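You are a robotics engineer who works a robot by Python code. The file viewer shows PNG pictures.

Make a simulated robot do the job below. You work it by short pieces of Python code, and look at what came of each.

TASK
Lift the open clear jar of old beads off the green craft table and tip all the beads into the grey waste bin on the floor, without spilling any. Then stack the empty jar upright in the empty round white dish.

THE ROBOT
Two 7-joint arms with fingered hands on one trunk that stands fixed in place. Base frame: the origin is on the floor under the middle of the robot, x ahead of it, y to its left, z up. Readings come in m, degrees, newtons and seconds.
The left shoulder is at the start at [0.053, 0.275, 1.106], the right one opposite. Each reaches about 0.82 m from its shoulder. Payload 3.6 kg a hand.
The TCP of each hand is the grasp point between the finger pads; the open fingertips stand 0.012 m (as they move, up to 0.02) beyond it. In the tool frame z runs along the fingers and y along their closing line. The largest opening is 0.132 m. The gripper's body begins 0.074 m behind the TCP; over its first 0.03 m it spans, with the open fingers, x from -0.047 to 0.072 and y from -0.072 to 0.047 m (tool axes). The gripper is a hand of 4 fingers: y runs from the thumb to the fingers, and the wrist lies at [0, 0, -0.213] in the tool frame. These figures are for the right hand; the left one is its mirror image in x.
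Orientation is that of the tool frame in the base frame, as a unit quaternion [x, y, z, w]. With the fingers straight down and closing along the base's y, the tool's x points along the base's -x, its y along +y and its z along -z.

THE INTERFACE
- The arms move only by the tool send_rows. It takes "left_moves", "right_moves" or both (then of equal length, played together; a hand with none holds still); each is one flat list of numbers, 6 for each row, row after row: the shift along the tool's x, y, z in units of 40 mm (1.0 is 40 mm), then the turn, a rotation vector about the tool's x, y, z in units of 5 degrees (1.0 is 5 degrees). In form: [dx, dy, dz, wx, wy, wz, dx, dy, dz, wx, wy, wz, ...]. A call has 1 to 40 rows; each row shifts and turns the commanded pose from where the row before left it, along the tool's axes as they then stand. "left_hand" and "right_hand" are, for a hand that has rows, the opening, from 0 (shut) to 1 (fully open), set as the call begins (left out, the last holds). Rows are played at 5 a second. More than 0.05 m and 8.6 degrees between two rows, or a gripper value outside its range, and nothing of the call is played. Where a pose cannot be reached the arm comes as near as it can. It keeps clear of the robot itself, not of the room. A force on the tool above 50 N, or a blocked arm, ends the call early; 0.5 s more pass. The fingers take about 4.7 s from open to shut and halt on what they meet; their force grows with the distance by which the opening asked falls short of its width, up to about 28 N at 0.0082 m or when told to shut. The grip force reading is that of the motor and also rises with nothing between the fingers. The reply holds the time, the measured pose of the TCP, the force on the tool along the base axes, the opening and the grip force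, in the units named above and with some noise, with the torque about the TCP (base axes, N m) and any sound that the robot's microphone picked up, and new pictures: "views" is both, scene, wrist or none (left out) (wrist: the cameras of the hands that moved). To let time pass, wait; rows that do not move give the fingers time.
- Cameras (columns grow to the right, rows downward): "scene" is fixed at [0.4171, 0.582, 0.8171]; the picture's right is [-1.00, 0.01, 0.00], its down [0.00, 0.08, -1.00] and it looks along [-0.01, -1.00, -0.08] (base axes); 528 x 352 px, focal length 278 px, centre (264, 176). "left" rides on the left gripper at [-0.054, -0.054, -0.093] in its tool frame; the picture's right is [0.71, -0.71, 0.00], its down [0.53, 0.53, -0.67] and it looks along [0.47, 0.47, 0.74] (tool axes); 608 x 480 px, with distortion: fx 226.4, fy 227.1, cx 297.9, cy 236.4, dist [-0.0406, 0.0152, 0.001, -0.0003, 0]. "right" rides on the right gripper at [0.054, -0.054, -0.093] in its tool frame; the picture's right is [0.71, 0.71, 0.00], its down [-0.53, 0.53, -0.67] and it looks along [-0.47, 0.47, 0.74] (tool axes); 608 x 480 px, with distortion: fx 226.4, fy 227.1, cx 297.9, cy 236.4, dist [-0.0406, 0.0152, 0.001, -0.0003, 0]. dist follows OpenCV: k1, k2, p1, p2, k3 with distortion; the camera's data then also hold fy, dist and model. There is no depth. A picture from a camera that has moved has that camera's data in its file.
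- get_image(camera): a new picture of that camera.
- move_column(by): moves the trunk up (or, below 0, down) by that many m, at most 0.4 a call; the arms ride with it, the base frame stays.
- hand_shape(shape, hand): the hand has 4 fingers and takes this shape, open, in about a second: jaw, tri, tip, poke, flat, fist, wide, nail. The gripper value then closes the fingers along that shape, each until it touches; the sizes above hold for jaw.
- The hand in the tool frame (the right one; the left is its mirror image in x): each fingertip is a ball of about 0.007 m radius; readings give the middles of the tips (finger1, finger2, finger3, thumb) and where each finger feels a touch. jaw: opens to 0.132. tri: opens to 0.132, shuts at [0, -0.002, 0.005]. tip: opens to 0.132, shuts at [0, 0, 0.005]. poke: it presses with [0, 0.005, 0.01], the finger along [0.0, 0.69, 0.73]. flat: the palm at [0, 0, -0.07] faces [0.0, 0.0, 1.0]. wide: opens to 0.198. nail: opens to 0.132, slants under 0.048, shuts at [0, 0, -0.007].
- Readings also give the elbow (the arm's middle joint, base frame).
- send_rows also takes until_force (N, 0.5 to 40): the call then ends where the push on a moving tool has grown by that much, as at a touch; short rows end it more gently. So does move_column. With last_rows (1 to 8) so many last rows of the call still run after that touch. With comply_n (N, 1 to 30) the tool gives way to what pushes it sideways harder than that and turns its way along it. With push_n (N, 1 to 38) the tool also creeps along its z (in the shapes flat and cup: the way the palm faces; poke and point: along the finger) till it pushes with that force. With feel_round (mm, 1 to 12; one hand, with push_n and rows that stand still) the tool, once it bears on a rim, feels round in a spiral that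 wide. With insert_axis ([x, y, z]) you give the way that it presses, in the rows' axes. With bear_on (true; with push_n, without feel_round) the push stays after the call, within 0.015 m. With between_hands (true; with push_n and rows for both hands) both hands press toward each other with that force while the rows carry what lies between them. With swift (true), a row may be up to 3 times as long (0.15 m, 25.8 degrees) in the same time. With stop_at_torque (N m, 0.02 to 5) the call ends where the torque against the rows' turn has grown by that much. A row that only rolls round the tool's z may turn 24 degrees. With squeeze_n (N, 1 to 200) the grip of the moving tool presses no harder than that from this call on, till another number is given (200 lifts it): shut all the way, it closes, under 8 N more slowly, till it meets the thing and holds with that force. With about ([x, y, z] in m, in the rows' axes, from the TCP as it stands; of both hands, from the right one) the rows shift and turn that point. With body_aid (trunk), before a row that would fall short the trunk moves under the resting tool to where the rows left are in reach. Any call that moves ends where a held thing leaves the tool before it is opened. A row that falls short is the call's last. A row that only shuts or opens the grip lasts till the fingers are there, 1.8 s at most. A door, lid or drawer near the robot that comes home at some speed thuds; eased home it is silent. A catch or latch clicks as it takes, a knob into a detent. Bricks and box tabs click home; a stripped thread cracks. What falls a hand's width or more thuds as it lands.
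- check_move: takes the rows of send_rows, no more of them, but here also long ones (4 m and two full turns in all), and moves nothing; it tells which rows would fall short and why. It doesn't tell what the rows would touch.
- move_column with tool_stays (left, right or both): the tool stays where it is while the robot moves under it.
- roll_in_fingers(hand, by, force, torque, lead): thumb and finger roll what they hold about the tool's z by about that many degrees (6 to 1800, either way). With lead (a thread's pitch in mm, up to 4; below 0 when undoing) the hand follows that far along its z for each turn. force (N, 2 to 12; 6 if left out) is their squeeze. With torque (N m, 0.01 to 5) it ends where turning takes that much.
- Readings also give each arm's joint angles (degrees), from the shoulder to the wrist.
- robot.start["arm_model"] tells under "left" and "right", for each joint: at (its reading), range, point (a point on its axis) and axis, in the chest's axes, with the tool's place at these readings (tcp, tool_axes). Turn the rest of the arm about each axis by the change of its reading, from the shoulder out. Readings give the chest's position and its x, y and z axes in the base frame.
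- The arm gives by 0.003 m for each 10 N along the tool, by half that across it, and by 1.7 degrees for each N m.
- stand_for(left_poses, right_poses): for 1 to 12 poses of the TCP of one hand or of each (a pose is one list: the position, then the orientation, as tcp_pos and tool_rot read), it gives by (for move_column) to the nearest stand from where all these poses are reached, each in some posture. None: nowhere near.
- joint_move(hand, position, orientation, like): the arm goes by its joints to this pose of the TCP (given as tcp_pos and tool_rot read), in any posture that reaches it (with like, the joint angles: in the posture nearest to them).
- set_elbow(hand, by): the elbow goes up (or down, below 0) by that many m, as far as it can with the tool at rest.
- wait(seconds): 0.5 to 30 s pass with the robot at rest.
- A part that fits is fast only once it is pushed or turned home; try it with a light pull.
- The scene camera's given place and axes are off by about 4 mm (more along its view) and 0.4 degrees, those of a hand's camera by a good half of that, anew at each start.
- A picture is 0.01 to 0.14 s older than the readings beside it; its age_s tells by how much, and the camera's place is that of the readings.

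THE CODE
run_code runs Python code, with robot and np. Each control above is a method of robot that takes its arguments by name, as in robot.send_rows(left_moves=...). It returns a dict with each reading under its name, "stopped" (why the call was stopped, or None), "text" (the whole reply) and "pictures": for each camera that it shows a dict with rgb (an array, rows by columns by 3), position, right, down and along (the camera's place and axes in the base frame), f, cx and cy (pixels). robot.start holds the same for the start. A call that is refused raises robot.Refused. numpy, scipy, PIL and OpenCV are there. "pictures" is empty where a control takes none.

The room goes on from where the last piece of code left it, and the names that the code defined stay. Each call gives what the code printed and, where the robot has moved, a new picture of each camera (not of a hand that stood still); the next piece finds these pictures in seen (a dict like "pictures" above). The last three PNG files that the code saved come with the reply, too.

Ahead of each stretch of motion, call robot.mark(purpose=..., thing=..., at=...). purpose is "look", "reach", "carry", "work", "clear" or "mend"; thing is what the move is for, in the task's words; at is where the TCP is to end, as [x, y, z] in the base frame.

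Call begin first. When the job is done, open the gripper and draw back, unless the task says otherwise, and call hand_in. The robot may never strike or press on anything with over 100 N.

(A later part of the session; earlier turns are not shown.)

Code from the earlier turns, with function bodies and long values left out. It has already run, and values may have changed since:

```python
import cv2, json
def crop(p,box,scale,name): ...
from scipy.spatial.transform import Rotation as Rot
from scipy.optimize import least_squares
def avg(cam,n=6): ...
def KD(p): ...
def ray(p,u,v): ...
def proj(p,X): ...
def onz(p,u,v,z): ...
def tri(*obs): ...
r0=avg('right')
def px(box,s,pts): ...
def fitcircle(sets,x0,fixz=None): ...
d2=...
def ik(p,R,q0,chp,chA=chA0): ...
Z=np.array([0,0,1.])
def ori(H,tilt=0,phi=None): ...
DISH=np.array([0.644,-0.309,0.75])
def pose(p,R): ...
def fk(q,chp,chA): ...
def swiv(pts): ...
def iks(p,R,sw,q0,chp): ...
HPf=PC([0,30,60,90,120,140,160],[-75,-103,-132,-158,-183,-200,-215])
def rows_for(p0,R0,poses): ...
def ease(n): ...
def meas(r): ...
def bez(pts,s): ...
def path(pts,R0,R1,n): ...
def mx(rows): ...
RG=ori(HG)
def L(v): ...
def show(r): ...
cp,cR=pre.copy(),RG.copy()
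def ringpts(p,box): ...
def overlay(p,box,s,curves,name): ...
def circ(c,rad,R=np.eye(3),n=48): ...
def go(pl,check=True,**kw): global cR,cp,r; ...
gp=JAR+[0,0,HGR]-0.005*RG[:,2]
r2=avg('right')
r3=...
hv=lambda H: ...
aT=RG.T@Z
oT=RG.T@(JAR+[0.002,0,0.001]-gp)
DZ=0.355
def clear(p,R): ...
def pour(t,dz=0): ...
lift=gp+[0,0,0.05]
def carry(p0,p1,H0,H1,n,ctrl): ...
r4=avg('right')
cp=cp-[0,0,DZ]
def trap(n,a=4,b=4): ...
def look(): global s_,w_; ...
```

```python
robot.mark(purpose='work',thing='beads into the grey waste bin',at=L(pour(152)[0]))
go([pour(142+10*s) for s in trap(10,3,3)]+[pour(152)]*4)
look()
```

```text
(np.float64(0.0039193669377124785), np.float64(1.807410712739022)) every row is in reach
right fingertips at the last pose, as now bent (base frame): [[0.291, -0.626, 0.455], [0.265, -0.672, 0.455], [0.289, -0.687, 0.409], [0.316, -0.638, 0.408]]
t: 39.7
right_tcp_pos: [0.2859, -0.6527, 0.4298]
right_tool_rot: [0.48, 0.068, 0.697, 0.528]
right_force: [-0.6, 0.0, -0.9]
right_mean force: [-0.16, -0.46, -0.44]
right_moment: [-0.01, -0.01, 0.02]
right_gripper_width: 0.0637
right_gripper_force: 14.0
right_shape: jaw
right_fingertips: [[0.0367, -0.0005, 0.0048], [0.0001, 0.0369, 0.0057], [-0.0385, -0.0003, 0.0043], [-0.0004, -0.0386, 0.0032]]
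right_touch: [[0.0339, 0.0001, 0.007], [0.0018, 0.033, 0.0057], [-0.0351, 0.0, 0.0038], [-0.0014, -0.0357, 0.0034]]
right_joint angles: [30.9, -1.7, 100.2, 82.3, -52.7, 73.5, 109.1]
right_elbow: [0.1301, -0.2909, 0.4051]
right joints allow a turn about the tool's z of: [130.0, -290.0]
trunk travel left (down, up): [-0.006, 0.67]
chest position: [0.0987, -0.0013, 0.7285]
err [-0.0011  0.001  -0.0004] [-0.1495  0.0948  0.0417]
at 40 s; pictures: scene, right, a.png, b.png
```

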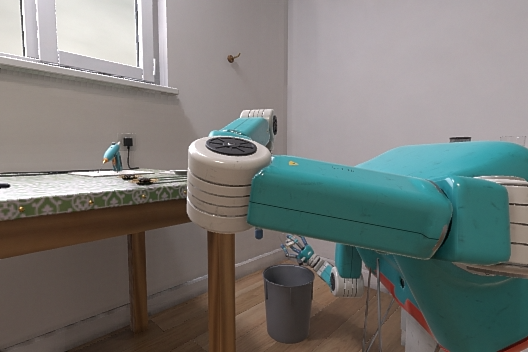

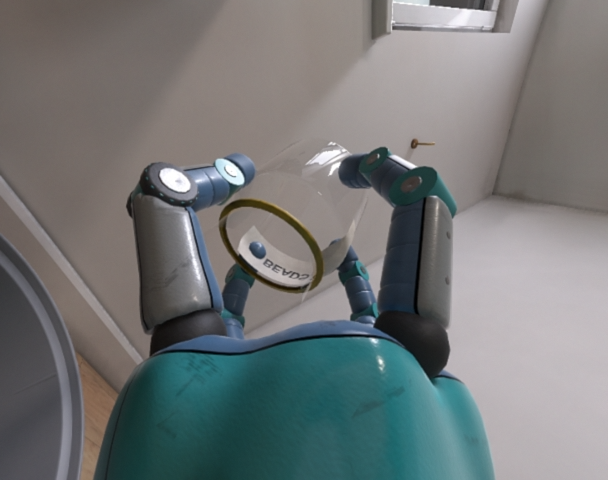

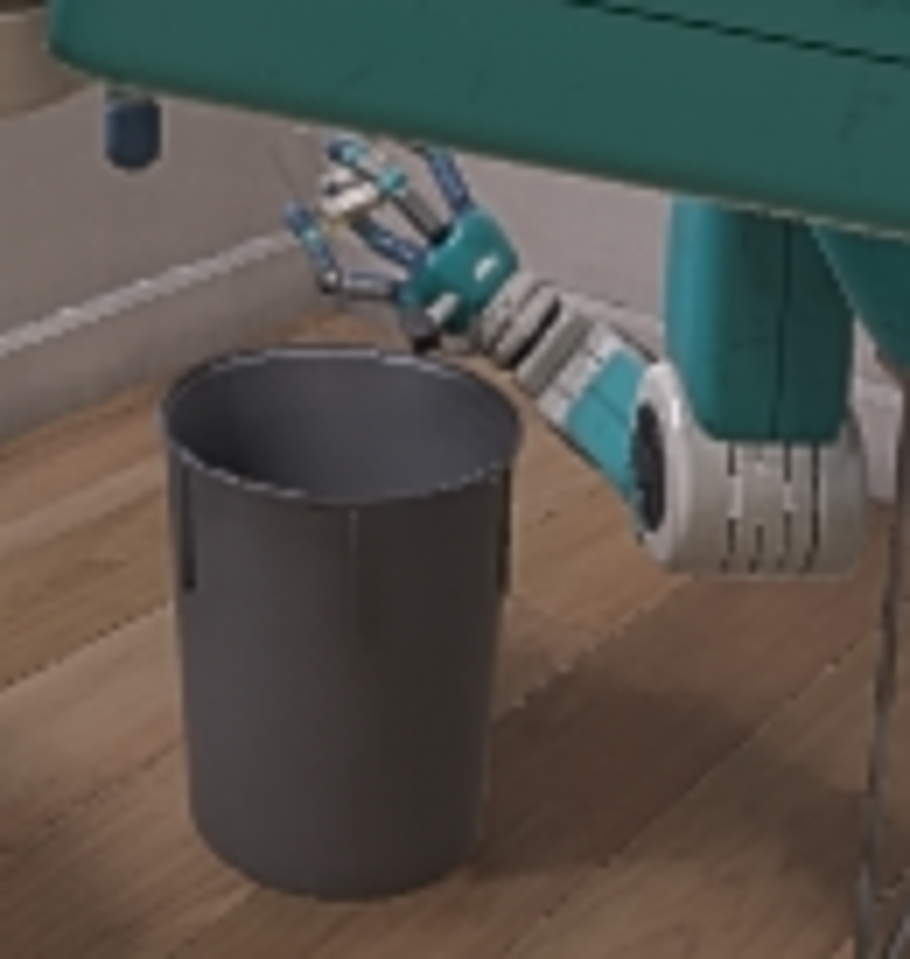

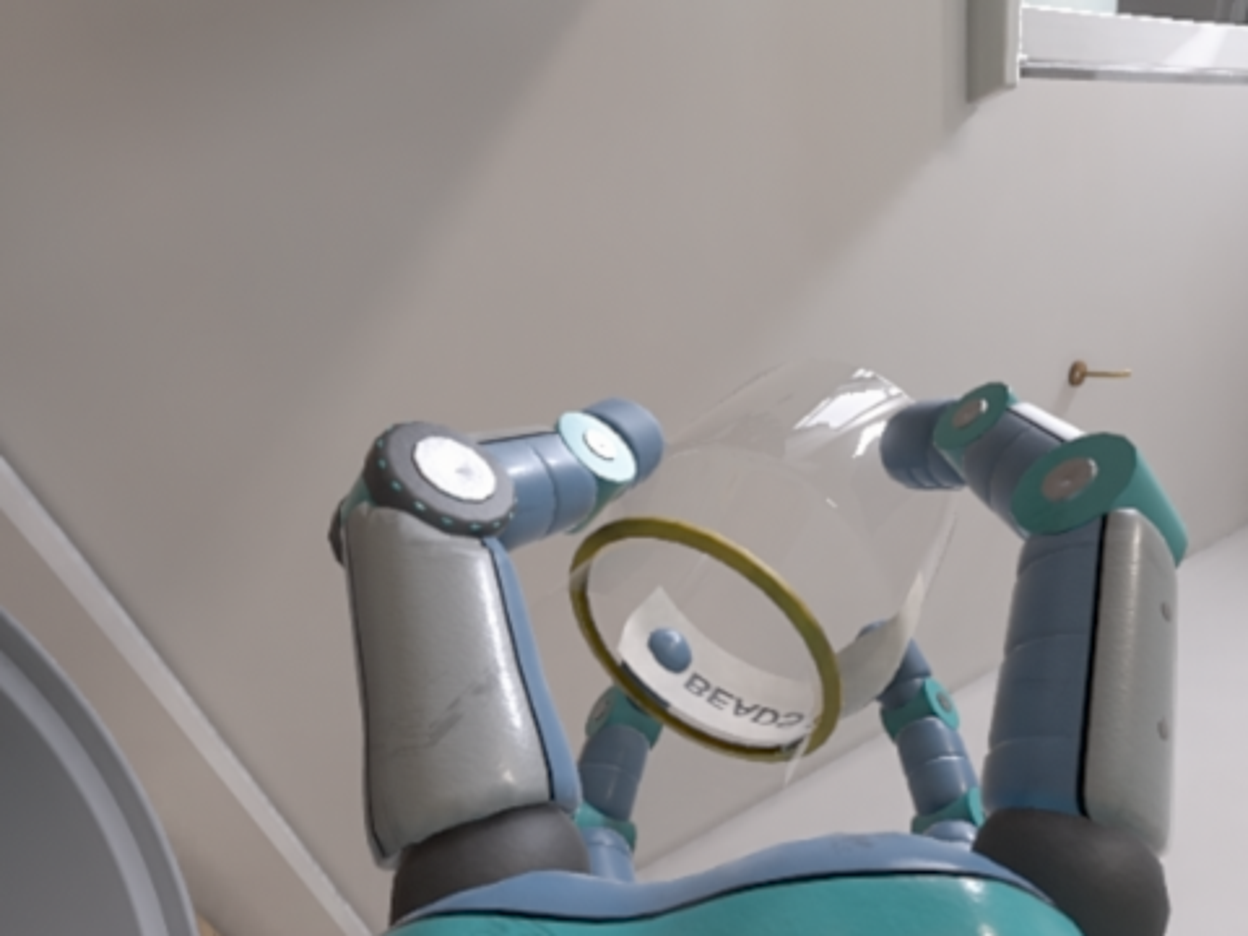

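```python
pu=np.array([0.295,-0.65,0.47])
pl=[(cp+(pu-cp)*s,ori(float(HPf(152*(1-s))),152*(1-s))) for s in trap(29,3,3)]
robot.mark(purpose='carry',thing='empty jar',at=L(DISH+[0,0,0.046]))
if go(pl):
    w_=avg('right');q=dict(w_);q['rgb']=255*(w_['rgb']/255)**0.7;crop(q,(180,0,608,330),3,'b.png')
```

```text
(np.float64(0.0015671923865797433), np.float64(8.20183208305865)) every row is in reach
right fingertips at the last pose, as now bent (base frame): [[0.264, -0.637, 0.452], [0.314, -0.623, 0.452], [0.328, -0.668, 0.479], [0.274, -0.682, 0.48]]
t: 45.8
right_tcp_pos: [0.2941, -0.6499, 0.4705]
right_tool_rot: [0.251, 0.932, -0.226, 0.129]
right_force: [0.5, -0.1, -0.1]
right_moment: [0.01, -0.03, 0.02]
right_gripper_width: 0.0634
right_gripper_force: 13.5
right_shape: jaw
right_fingertips: [[0.0367, -0.0005, 0.0048], [0.0001, 0.0369, 0.0057], [-0.0385, -0.0003, 0.0043], [-0.0004, -0.0386, 0.0032]]
right_touch: [[0.0338, -0.0007, 0.0069], [0.001, 0.0334, 0.0057], [-0.0346, -0.0002, 0.0046], [-0.0007, -0.0353, 0.0032]]
right_joint angles: [-31.2, 62.6, 47.7, 127.7, -133.2, 85.1, 131.1]
right_elbow: [-0.0233, -0.565, 0.674]
right joints allow a turn about the tool's z of: [80.0, -320.0]
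trunk travel left (down, up): [-0.006, 0.67]
chest position: [0.0987, -0.0013, 0.7283]
err [-0.0009  0.0001  0.0005] [-0.198   0.0563 -0.174 ]
at 46 s; pictures: scene, right, b.png
```

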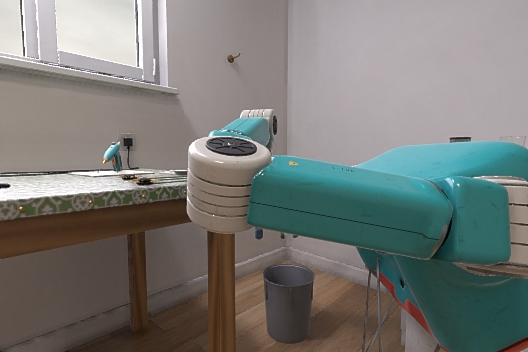

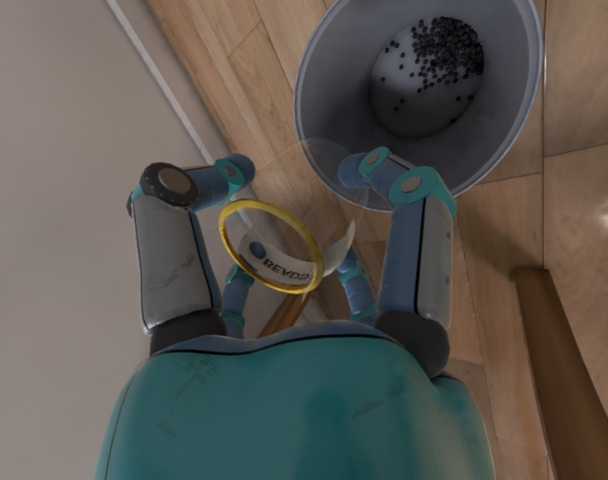

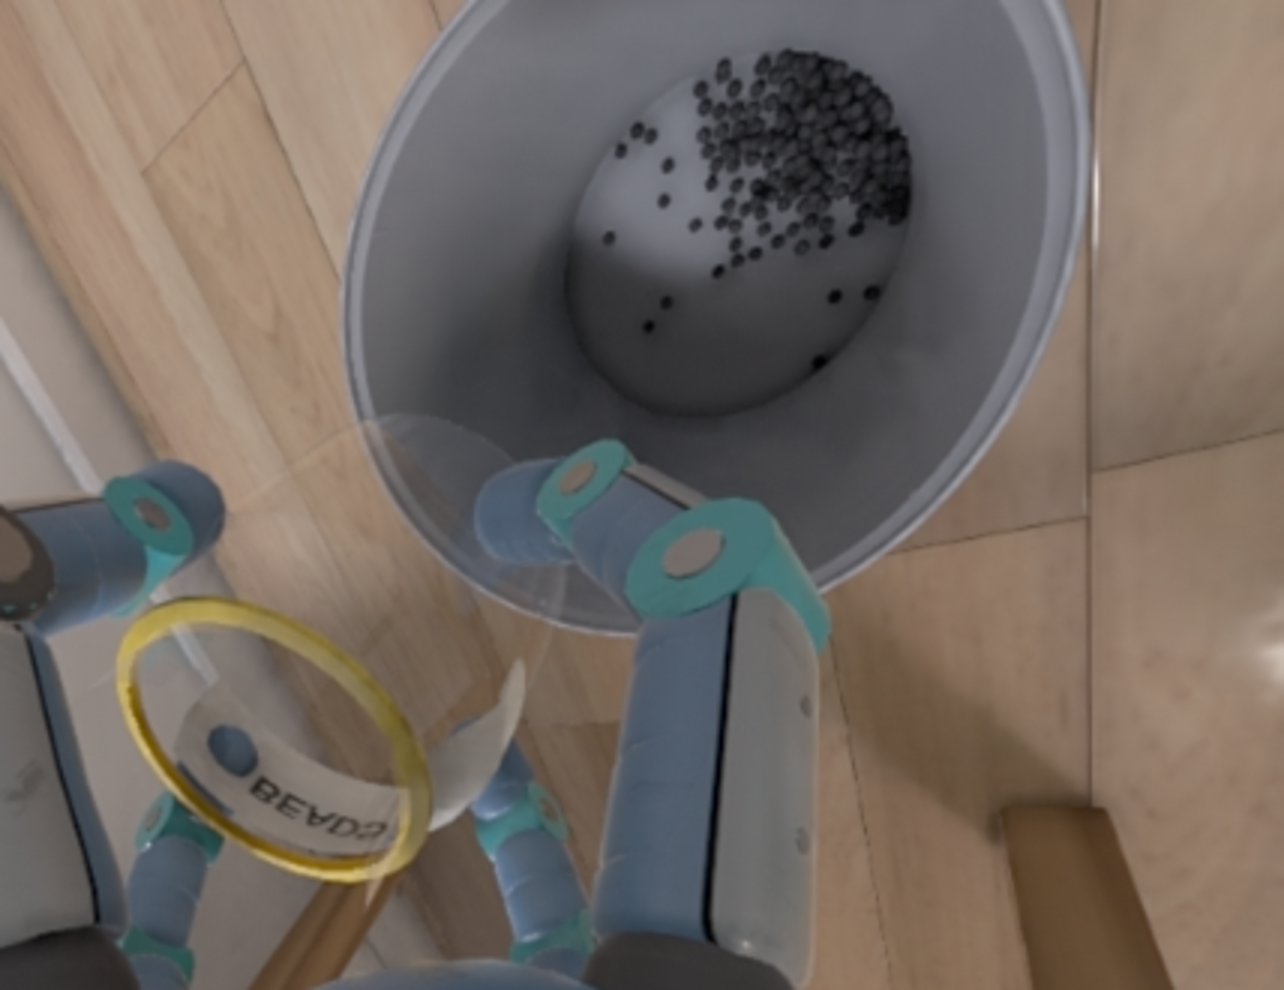

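```python
robot.mark(purpose='carry',thing='empty jar',at=L(DISH+[0,0,0.046]))
r=robot.move_column(by=DZ);print(r['text'])
cp=cp+[0,0,DZ];print(meas(r)[0]-cp)
r7=avg('right');s7=avg('scene')
# ring pose in camera frame, before the grasp and now
def ringmask(p,box):
    a=p['rgb'].astype(np.float32)/255;h=cv2.cvtColor(a,cv2.COLOR_RGB2HSV)
    m=(h[...,0]>37)&(h[...,0]<62)&(h[...,1]>0.45)&(h[...,2]>0.15)
    mm=np.zeros_like(m);mm[box[1]:box[3],box[0]:box[2]]=1;v,u=np.nonzero(m&mm)
    c=np.array([(u.min()+u.max())/2,(v.min()+v.max())/2]);an=np.degrees(np.arctan2(v-c[1],u-c[0]))//10
    return [(u[an==k].mean(),v[an==k].mean()) for k in np.unique(an)]
def ringpose(p,c0):
    pts=np.array(ringmask(p,(212,192,330,300)))
    def res(x):
        c=proj(p,circ(x[:3],0.0254,Rot.from_rotvec([x[3],x[4],0]).as_matrix(),2000))
        return np.linalg.norm(c[None]-pts[:,None],axis=2).min(1)
    s=least_squares(res,np.r_[c0,0.01,0.01],x_scale=[.001]*3+[.02]*2);return s.x[:3],Rot.from_rotvec([s.x[3],s.x[4],0]).apply(Z),s.fun.mean()
for nm,p,pp,RR in(('before',r2,gp,RG),('grasped',r3,gp,RG),('lifted',r4,lift,RG),('now',r7,*meas(r))):
    c,n,e=ringpose(p,pp+RR@(oT+0.066*aT));print(nm,'as at grasp pose:',gp+RG@RR.T@(c-pp),RG@RR.T@n,e)
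crop(s7,(150,240,420,352),4.5,'a.png');crop(r7,(180,0,608,330),3,'b.png')
```

```text
t: 50.8
left_tcp_pos: [0.4194, -0.012, 1.0227]
left_tool_rot: [0.0, 1.0, 0.001, 0.0]
left_force: [0.1, -0.7, 0.9]
left_moment: [0.0, -0.01, 0.03]
left_gripper_width: 0.1318
left_gripper_force: 0.1
left_shape: jaw
left_fingertips: [[-0.0726, 0.0003, 0.0048], [0.0005, 0.0729, 0.0058], [0.0724, -0.0003, 0.0052], [0.0002, -0.0729, 0.0048]]
left_joint angles: [104.4, 24.9, -64.8, 84.5, -78.1, 100.4, -6.5]
left_elbow: [0.3564, 0.2635, 1.1789]
right_tcp_pos: [0.2954, -0.6502, 0.8244]
right_tool_rot: [0.251, 0.933, -0.224, 0.129]
right_force: [-0.7, -0.1, 0.0]
right_moment: [0.02, -0.03, 0.01]
right_gripper_width: 0.0634
right_gripper_force: 14.5
right_shape: jaw
right_fingertips: [[0.0367, -0.0005, 0.0048], [0.0001, 0.0369, 0.0057], [-0.0385, -0.0003, 0.0043], [-0.0004, -0.0386, 0.0032]]
right_touch: [[0.0343, 0.0001, 0.0072], [0.0006, 0.0329, 0.0059], [-0.0355, 0.0006, 0.0037], [-0.0009, -0.0355, 0.0026]]
right_joint angles: [-14.8, 58.9, 25.4, 116.8, -144.5, 100.9, 120.0]
right_elbow: [-0.0144, -0.5551, 0.9377]
trunk travel left (down, up): [-0.361, 0.315]
chest position: [0.0127, 0.0001, 1.084]
chest axes: [[0.9984, 0.0, -0.0574], [0.0, 1.0, 0.0001], [0.0574, -0.0001, 0.9984]]
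[ 0.0004 -0.0002 -0.0006]
before as at grasp pose: [ 0.5043 -0.2055  0.8155] [-0.0048 -0.0084  1.    ] 0.2694279060432519
grasped as at grasp pose: [ 0.5053 -0.2081  0.8165] [-0.0334 -0.0419  0.9986] 0.2669502023096212
lifted as at grasp pose: [ 0.5047 -0.2085  0.8163] [-0.0393 -0.0387  0.9985] 0.2824087590546467
now as at grasp pose: [ 0.5023 -0.2077  0.8165] [-0.0695 -0.0351  0.997 ] 0.5830078341723831
at 51 s; pictures: scene, right, left, a.png, b.png
```

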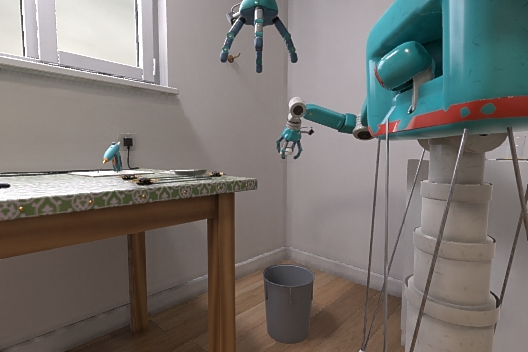

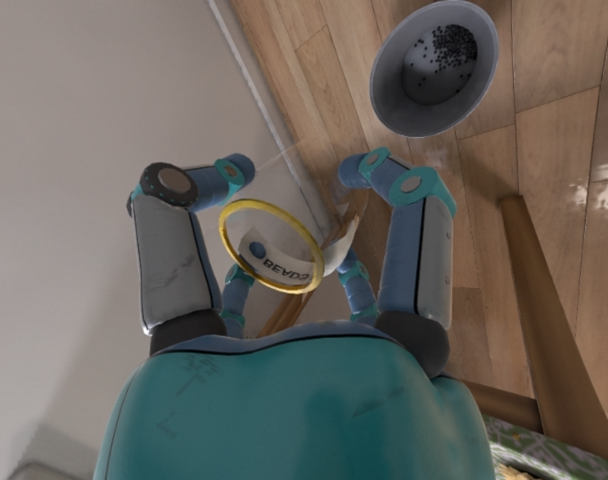

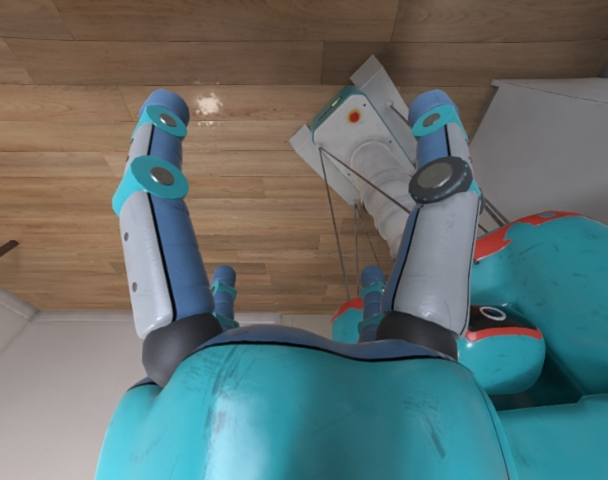

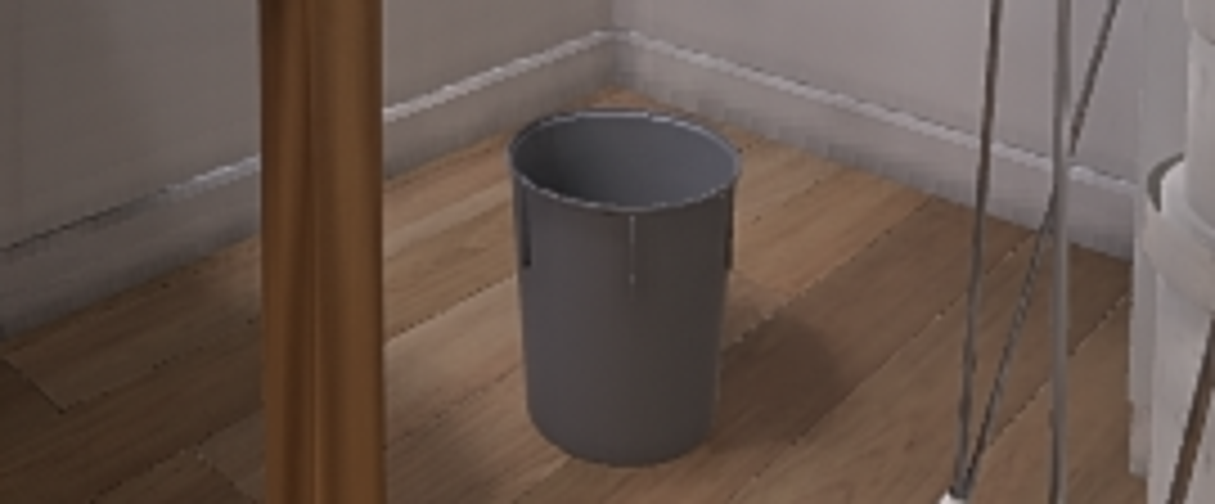

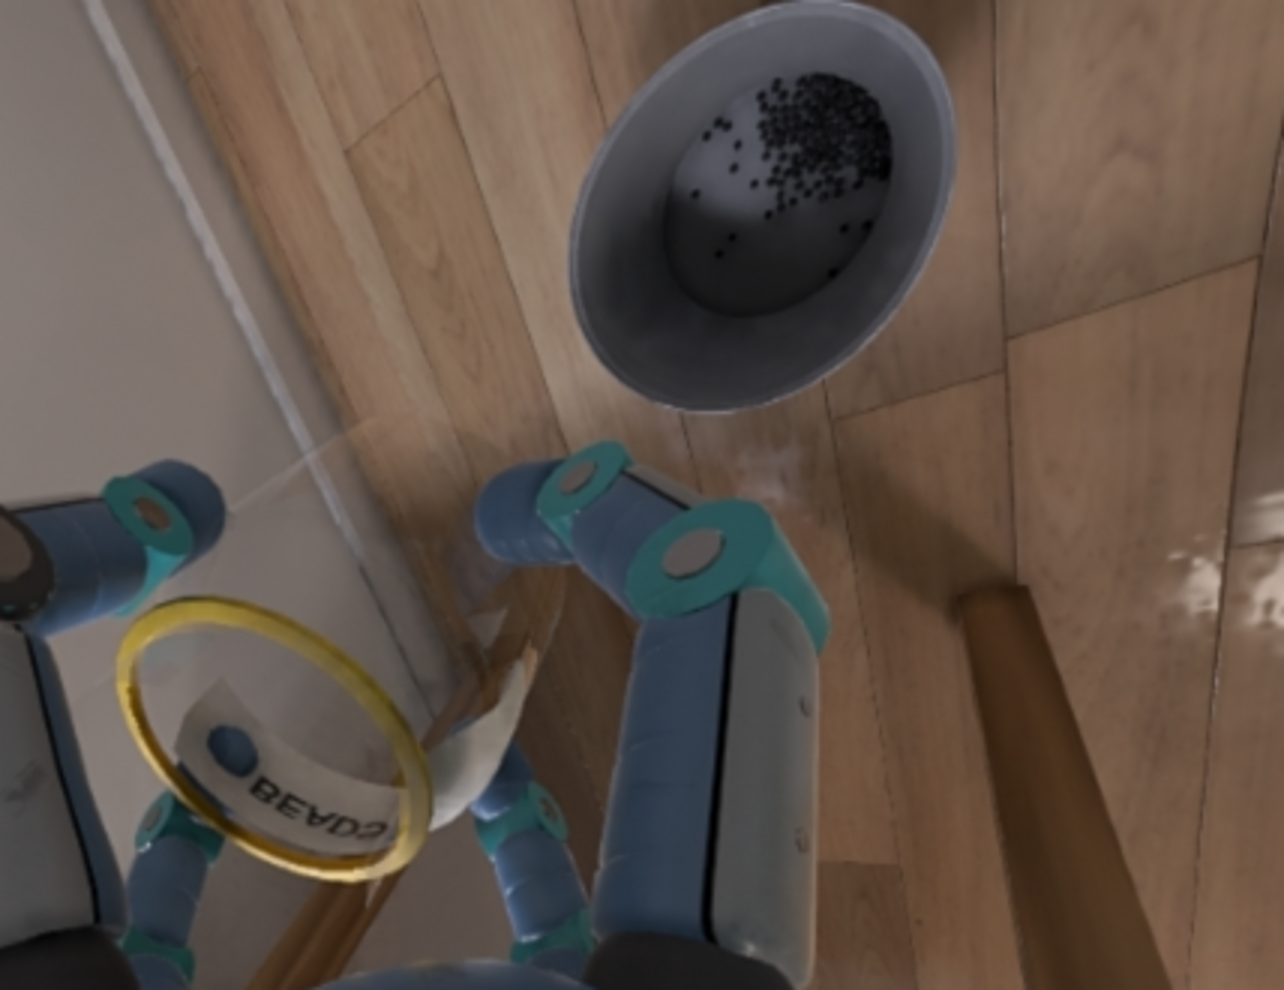

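```python
n=np.array([-0.062,-0.029,0.9977]);n/=np.linalg.norm(n)
aT2=RG.T@n;oT2=RG.T@(np.array([0.5025,-0.2078,0.8165])-0.0655*n-gp)
ax=np.cross(n,Z);RP=Rot.from_rotvec(ax/np.linalg.norm(ax)*np.arccos(n[2])).as_matrix()@RG
DISH=np.array([0.644,-0.309,0.75])
pp=DISH+[0,0,0.05]-RP@oT2
robot.mark(purpose='carry',thing='empty jar',at=L(DISH+[0,0,0.003]-RP@oT2))
if go(path([cp,cp+[0.08,0.06,0.07],pp+[-0.05,-0.06,0.07],pp],cR,RP,20)):
    r8=avg('right');s8=avg('scene')
    crop(s8,(150,110,240,190),11,'a.png')
    overlay(r8,(200,60,480,310),4,[circ(DISH+[0,0,0.015],0.053),circ(cp+cR@oT2,0.0315)],'b.png')
```

```text
(np.float64(0.04467453034009163), np.float64(7.479214101736309)) every row is in reach
right fingertips at the last pose, as now bent (base frame): [[0.633, -0.342, 0.826], [0.611, -0.294, 0.826], [0.654, -0.273, 0.849], [0.677, -0.323, 0.85]]
t: 55.1
right_tcp_pos: [0.642, -0.31, 0.8407]
right_tool_rot: [-0.559, 0.798, -0.038, 0.221]
right_force: [-0.6, 0.7, 0.2]
right_moment: [0.01, 0.02, 0.02]
right_gripper_width: 0.0634
right_gripper_force: 13.5
right_shape: jaw
right_fingertips: [[0.0367, -0.0005, 0.0048], [0.0001, 0.0369, 0.0057], [-0.0385, -0.0003, 0.0043], [-0.0004, -0.0386, 0.0032]]
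right_touch: [[0.0347, 0.0003, 0.0078], [0.0006, 0.033, 0.0055], [-0.0348, 0.0, 0.004], [-0.0003, -0.0353, 0.0028]]
right_joint angles: [54.8, 44.4, -30.8, 73.7, -119.9, 78.0, 45.3]
right_elbow: [0.2904, -0.4442, 0.9787]
right joints allow a turn about the tool's z of: [150.0, -220.0]
trunk travel left (down, up): [-0.361, 0.315]
chest position: [0.0135, -0.0005, 1.0848]
err [ 0.0006 -0.0009 -0.0012] [0.0314 0.1837 0.0459]
at 55 s; pictures: scene, right, a.png, b.png
```

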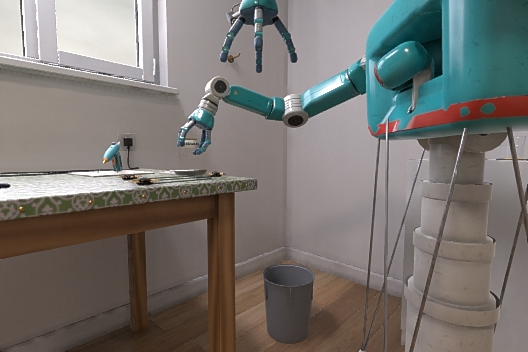

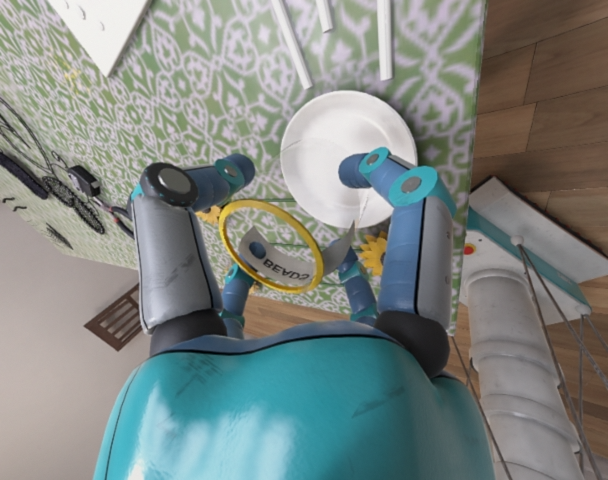

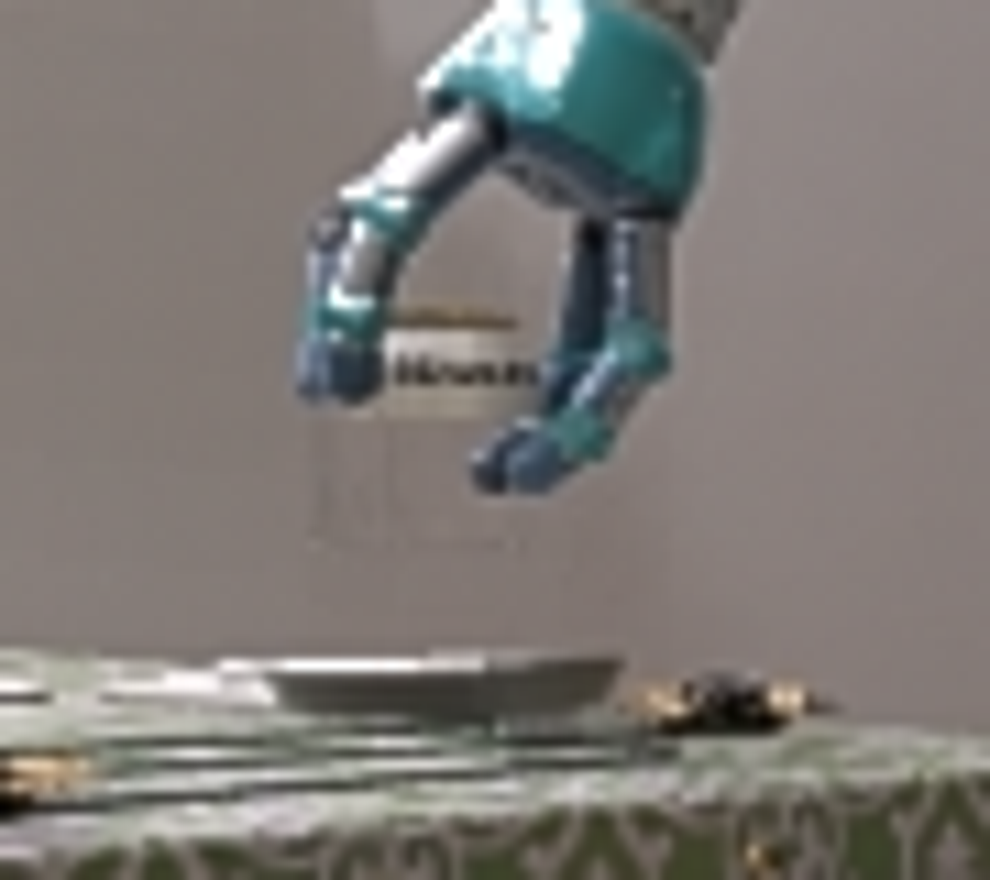

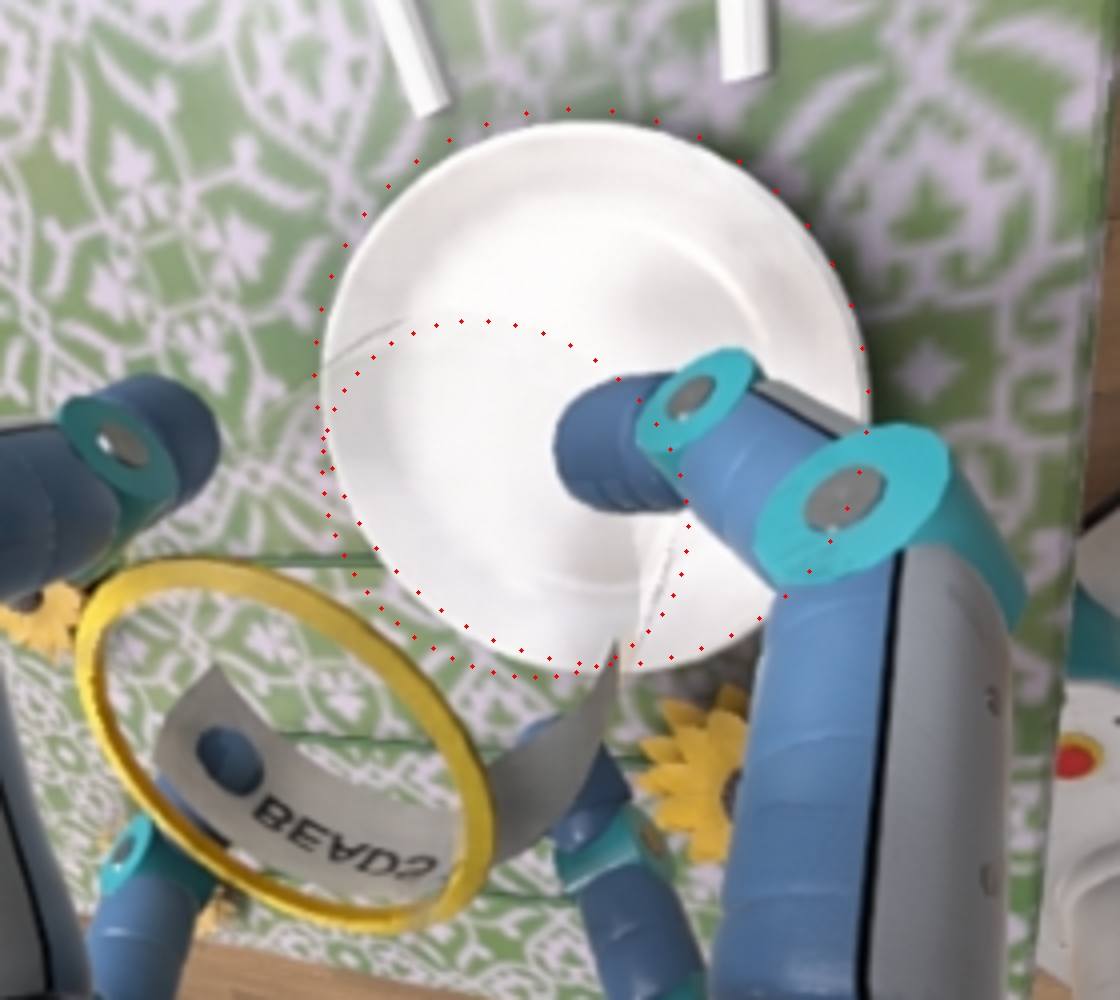

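```python
d3=px((200,60),4,[(322,390),(345,275),(400,195),(480,142),(580,121),(680,137),(770,190),(835,275),(870,390),(750,625),(680,660),(590,673),(500,652),(420,600),(350,510)])
x,e=fitcircle([(r8,d3),(r0,d2)],[0.644,-0.308,0.766,0.053]);print(x,e)
D2=np.array([x[0],x[1],0.75]);assert np.linalg.norm(D2-DISH)<0.006
p1=D2+[0,0,0.012]-RP@oT2
robot.mark(purpose='carry',thing='empty jar',at=L(D2+[0,0,0.003]-RP@oT2))
go(path([cp,p1],cR,RP,6))
print('bottom',meas(r)[0]+meas(r)[1]@oT2)
go([(p1-[0,0,0.0015*i],RP) for i in range(1,10)],until_force=2.5)
print('bottom',meas(r)[0]+meas(r)[1]@oT2,r['stopped'])
r9=avg('right');s9=avg('scene')
crop(s9,(150,110,240,190),11,'a.png');crop(r9,(200,60,480,310),4,'b.png')
```

```text
[ 0.6424 -0.3087  0.7659  0.0525] 1.6565118774707654
(np.float64(0.009156561013823509), np.float64(2.194024832785422e-15)) every row is in reach
right fingertips at the last pose, as now bent (base frame): [[0.631, -0.341, 0.787], [0.609, -0.294, 0.787], [0.652, -0.272, 0.811], [0.675, -0.323, 0.812]]
t: 56.8
right_tcp_pos: [0.6397, -0.309, 0.8037]
right_tool_rot: [-0.557, 0.799, -0.04, 0.221]
right_force: [-0.1, -0.6, -0.2]
right_moment: [0.01, 0.01, 0.0]
right_gripper_width: 0.0634
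right_gripper_force: 13.8
right_shape: jaw
right_fingertips: [[0.0367, -0.0005, 0.0048], [0.0001, 0.0369, 0.0057], [-0.0385, -0.0003, 0.0043], [-0.0004, -0.0386, 0.0032]]
right_touch: [[0.0333, -0.0001, 0.0068], [0.001, 0.0329, 0.006], [-0.0345, 0.0008, 0.0042], [-0.0017, -0.0348, 0.0031]]
right_joint angles: [52.0, 43.0, -32.1, 72.3, -121.4, 73.8, 44.5]
right_elbow: [0.2848, -0.4437, 0.9616]
right joints allow a turn about the tool's z of: [150.0, -220.0]
trunk travel left (down, up): [-0.361, 0.315]
chest position: [0.0134, -0.0005, 1.0848]
err [-0.0001 -0.0001 -0.0002] [-0.0961  0.0721 -0.252 ]
bottom [ 0.6423 -0.3089  0.7618]
(np.float64(0.001500000000000057), np.float64(5.9111421536899005e-15)) every row is in reach
right fingertips at the last pose, as now bent (base frame): [[0.631, -0.342, 0.774], [0.609, -0.294, 0.774], [0.652, -0.273, 0.798], [0.675, -0.323, 0.799]]
t: 58.6
right_tcp_pos: [0.6386, -0.3079, 0.7993]
right_tool_rot: [-0.557, 0.799, -0.04, 0.221]
right_force: [0.2, -0.9, 1.0]
right_moment: [-0.01, -0.03, 0.01]
right_gripper_width: 0.0634
right_gripper_force: 14.1
right_shape: jaw
right_fingertips: [[0.0367, -0.0005, 0.0048], [0.0001, 0.0369, 0.0057], [-0.0385, -0.0003, 0.0043], [0.0006, -0.0386, 0.0045]]
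right_touch: [[0.0337, 0.0, 0.0069], [0.0008, 0.0326, 0.006], [-0.0354, -0.0003, 0.0046], [-0.0007, -0.0343, 0.003]]
right_joint angles: [51.6, 42.8, -32.3, 72.0, -121.6, 73.2, 44.3]
right_elbow: [0.282, -0.4423, 0.9606]
right joints allow a turn about the tool's z of: [150.0, -220.0]
trunk travel left (down, up): [-0.361, 0.314]
chest position: [0.0133, -0.0004, 1.0847]
stopped in row 6 (right hand): the force on the tool changed by as much as was asked; the commanded pose now lies on the row's line, as far along as the tool got
err [-0.0012  0.001   0.0089] [-0.0961  0.0721 -0.252 ]
bottom [ 0.6412 -0.3078  0.7574] stopped in row 6 (right hand): the force on the tool changed by as much as was asked; the commanded pose now lies on the row's line, as far along as the tool got
at 59 s; pictures: scene, right, a.png, b.png
```

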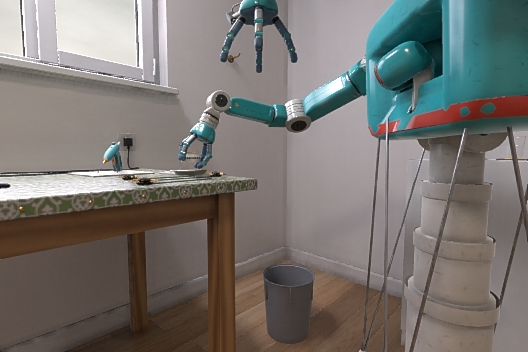

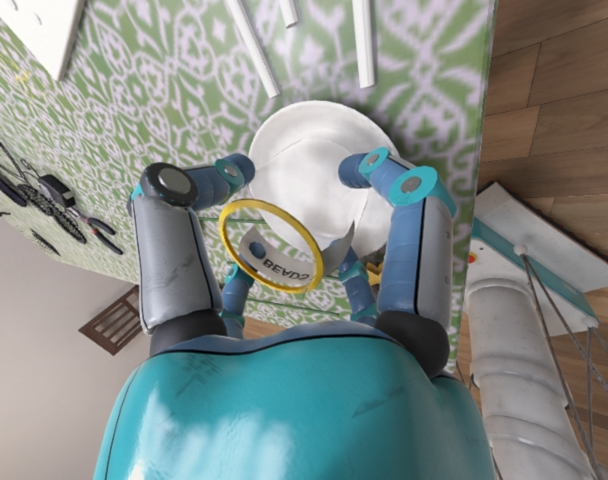

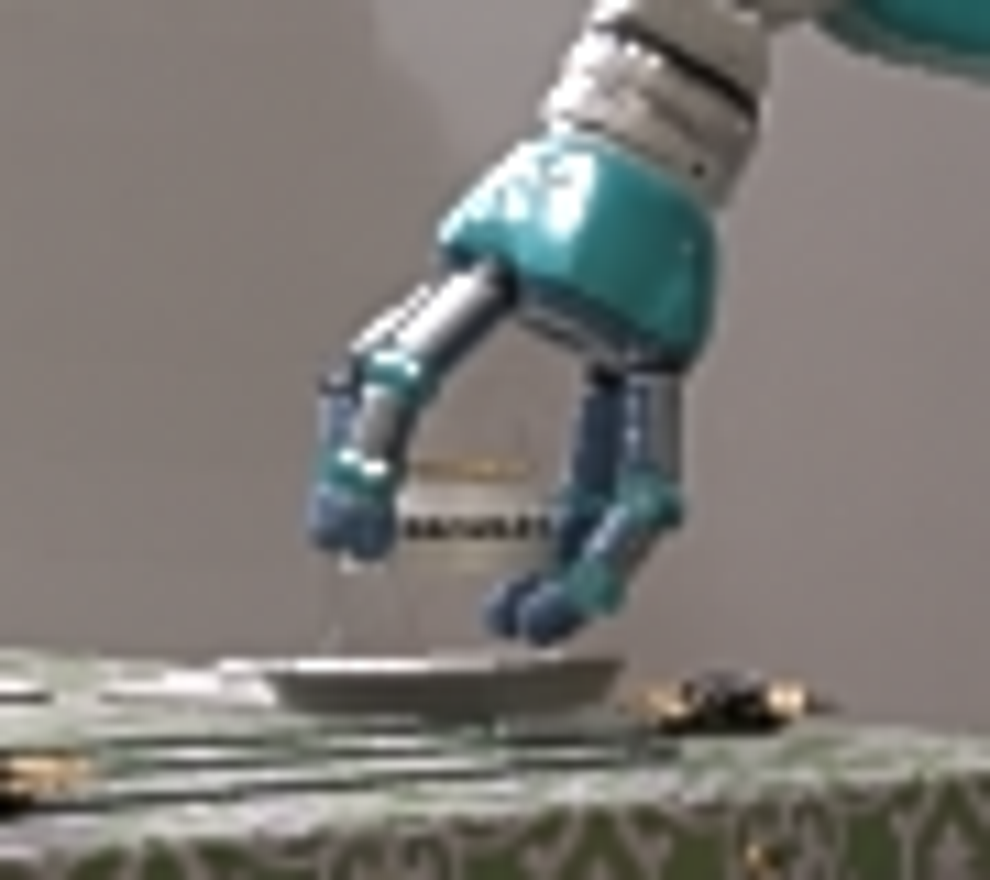

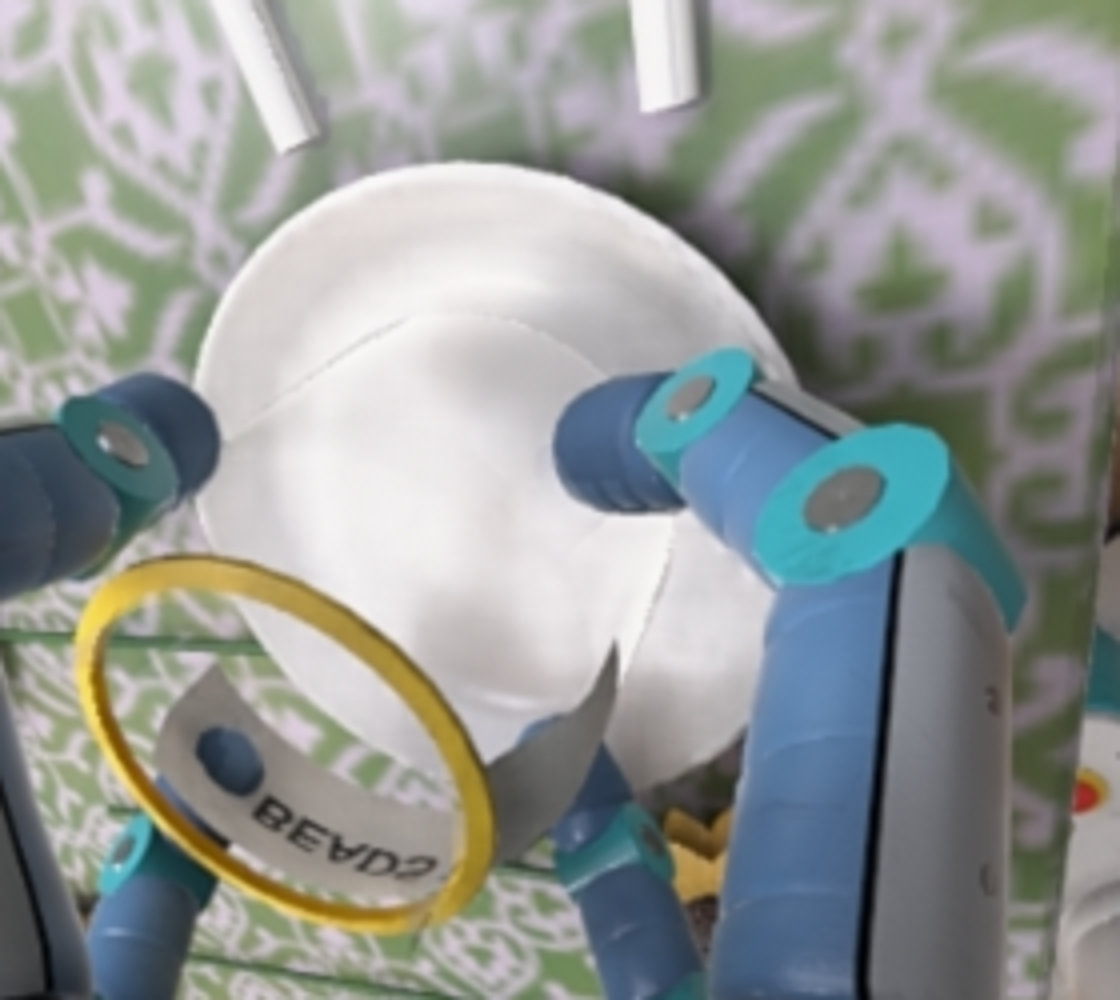

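```python
r=robot.wait(seconds=0.6);print({k:r[k] for k in r if 'force' in k and k.startswith('right')})
cp,cR=meas(r)[0],RP
fz=r.get('right_mean force',r['right_force'])[2]
if fz>0.0:
    robot.mark(purpose='clear',thing='empty jar',at=L(cp+[-0.10,-0.05,0.16]))
    go([(cp,cR)]*2,check=False,right_hand=0.68)
    r9=avg('right');s9=avg('scene')
    crop(s9,(150,110,240,190),11,'a.png');crop(r9,(200,60,480,310),4,'b.png')
    print(ringpose(r9,D2+[0,0,0.07]))
```

```text
{'right_force': [-0.2, 0.2, -0.2], 'right_mean force': [0.28, -0.29, 0.38], 'right_gripper_force': 14.7}
t: 60.5
right_tcp_pos: [0.6388, -0.3079, 0.7995]
right_tool_rot: [-0.557, 0.799, -0.04, 0.221]
right_force: [0.3, 0.0, 0.6]
right_mean force: [-0.32, -0.04, 0.3]
right_moment: [0.01, 0.04, -0.01]
right_gripper_width: 0.0886
right_gripper_force: 0.1
right_shape: jaw
right_fingertips: [[0.0518, 0.0003, 0.0053], [-0.001, 0.0512, 0.0053], [-0.0509, -0.0005, 0.0055], [-0.0002, -0.0509, 0.0054]]
right_touch: [-, [0.004, 0.0553, 0.0102], -, -]
right_joint angles: [51.6, 42.8, -32.3, 72.1, -121.6, 73.2, 44.3]
right_elbow: [0.282, -0.4423, 0.9606]
right joints allow a turn about the tool's z of: [150.0, -220.0]
trunk travel left (down, up): [-0.361, 0.314]
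chest position: [0.0134, -0.0004, 1.0848]
err [0.0001 0.     0.0001] [-0.0961  0.0721 -0.252 ]
(array([ 0.6447, -0.3109,  0.821 ]), array([ 0.0066, -0.0484,  0.9988]), np.float64(0.16289804511525785))
at 61 s; pictures: scene, right, a.png, b.png
```

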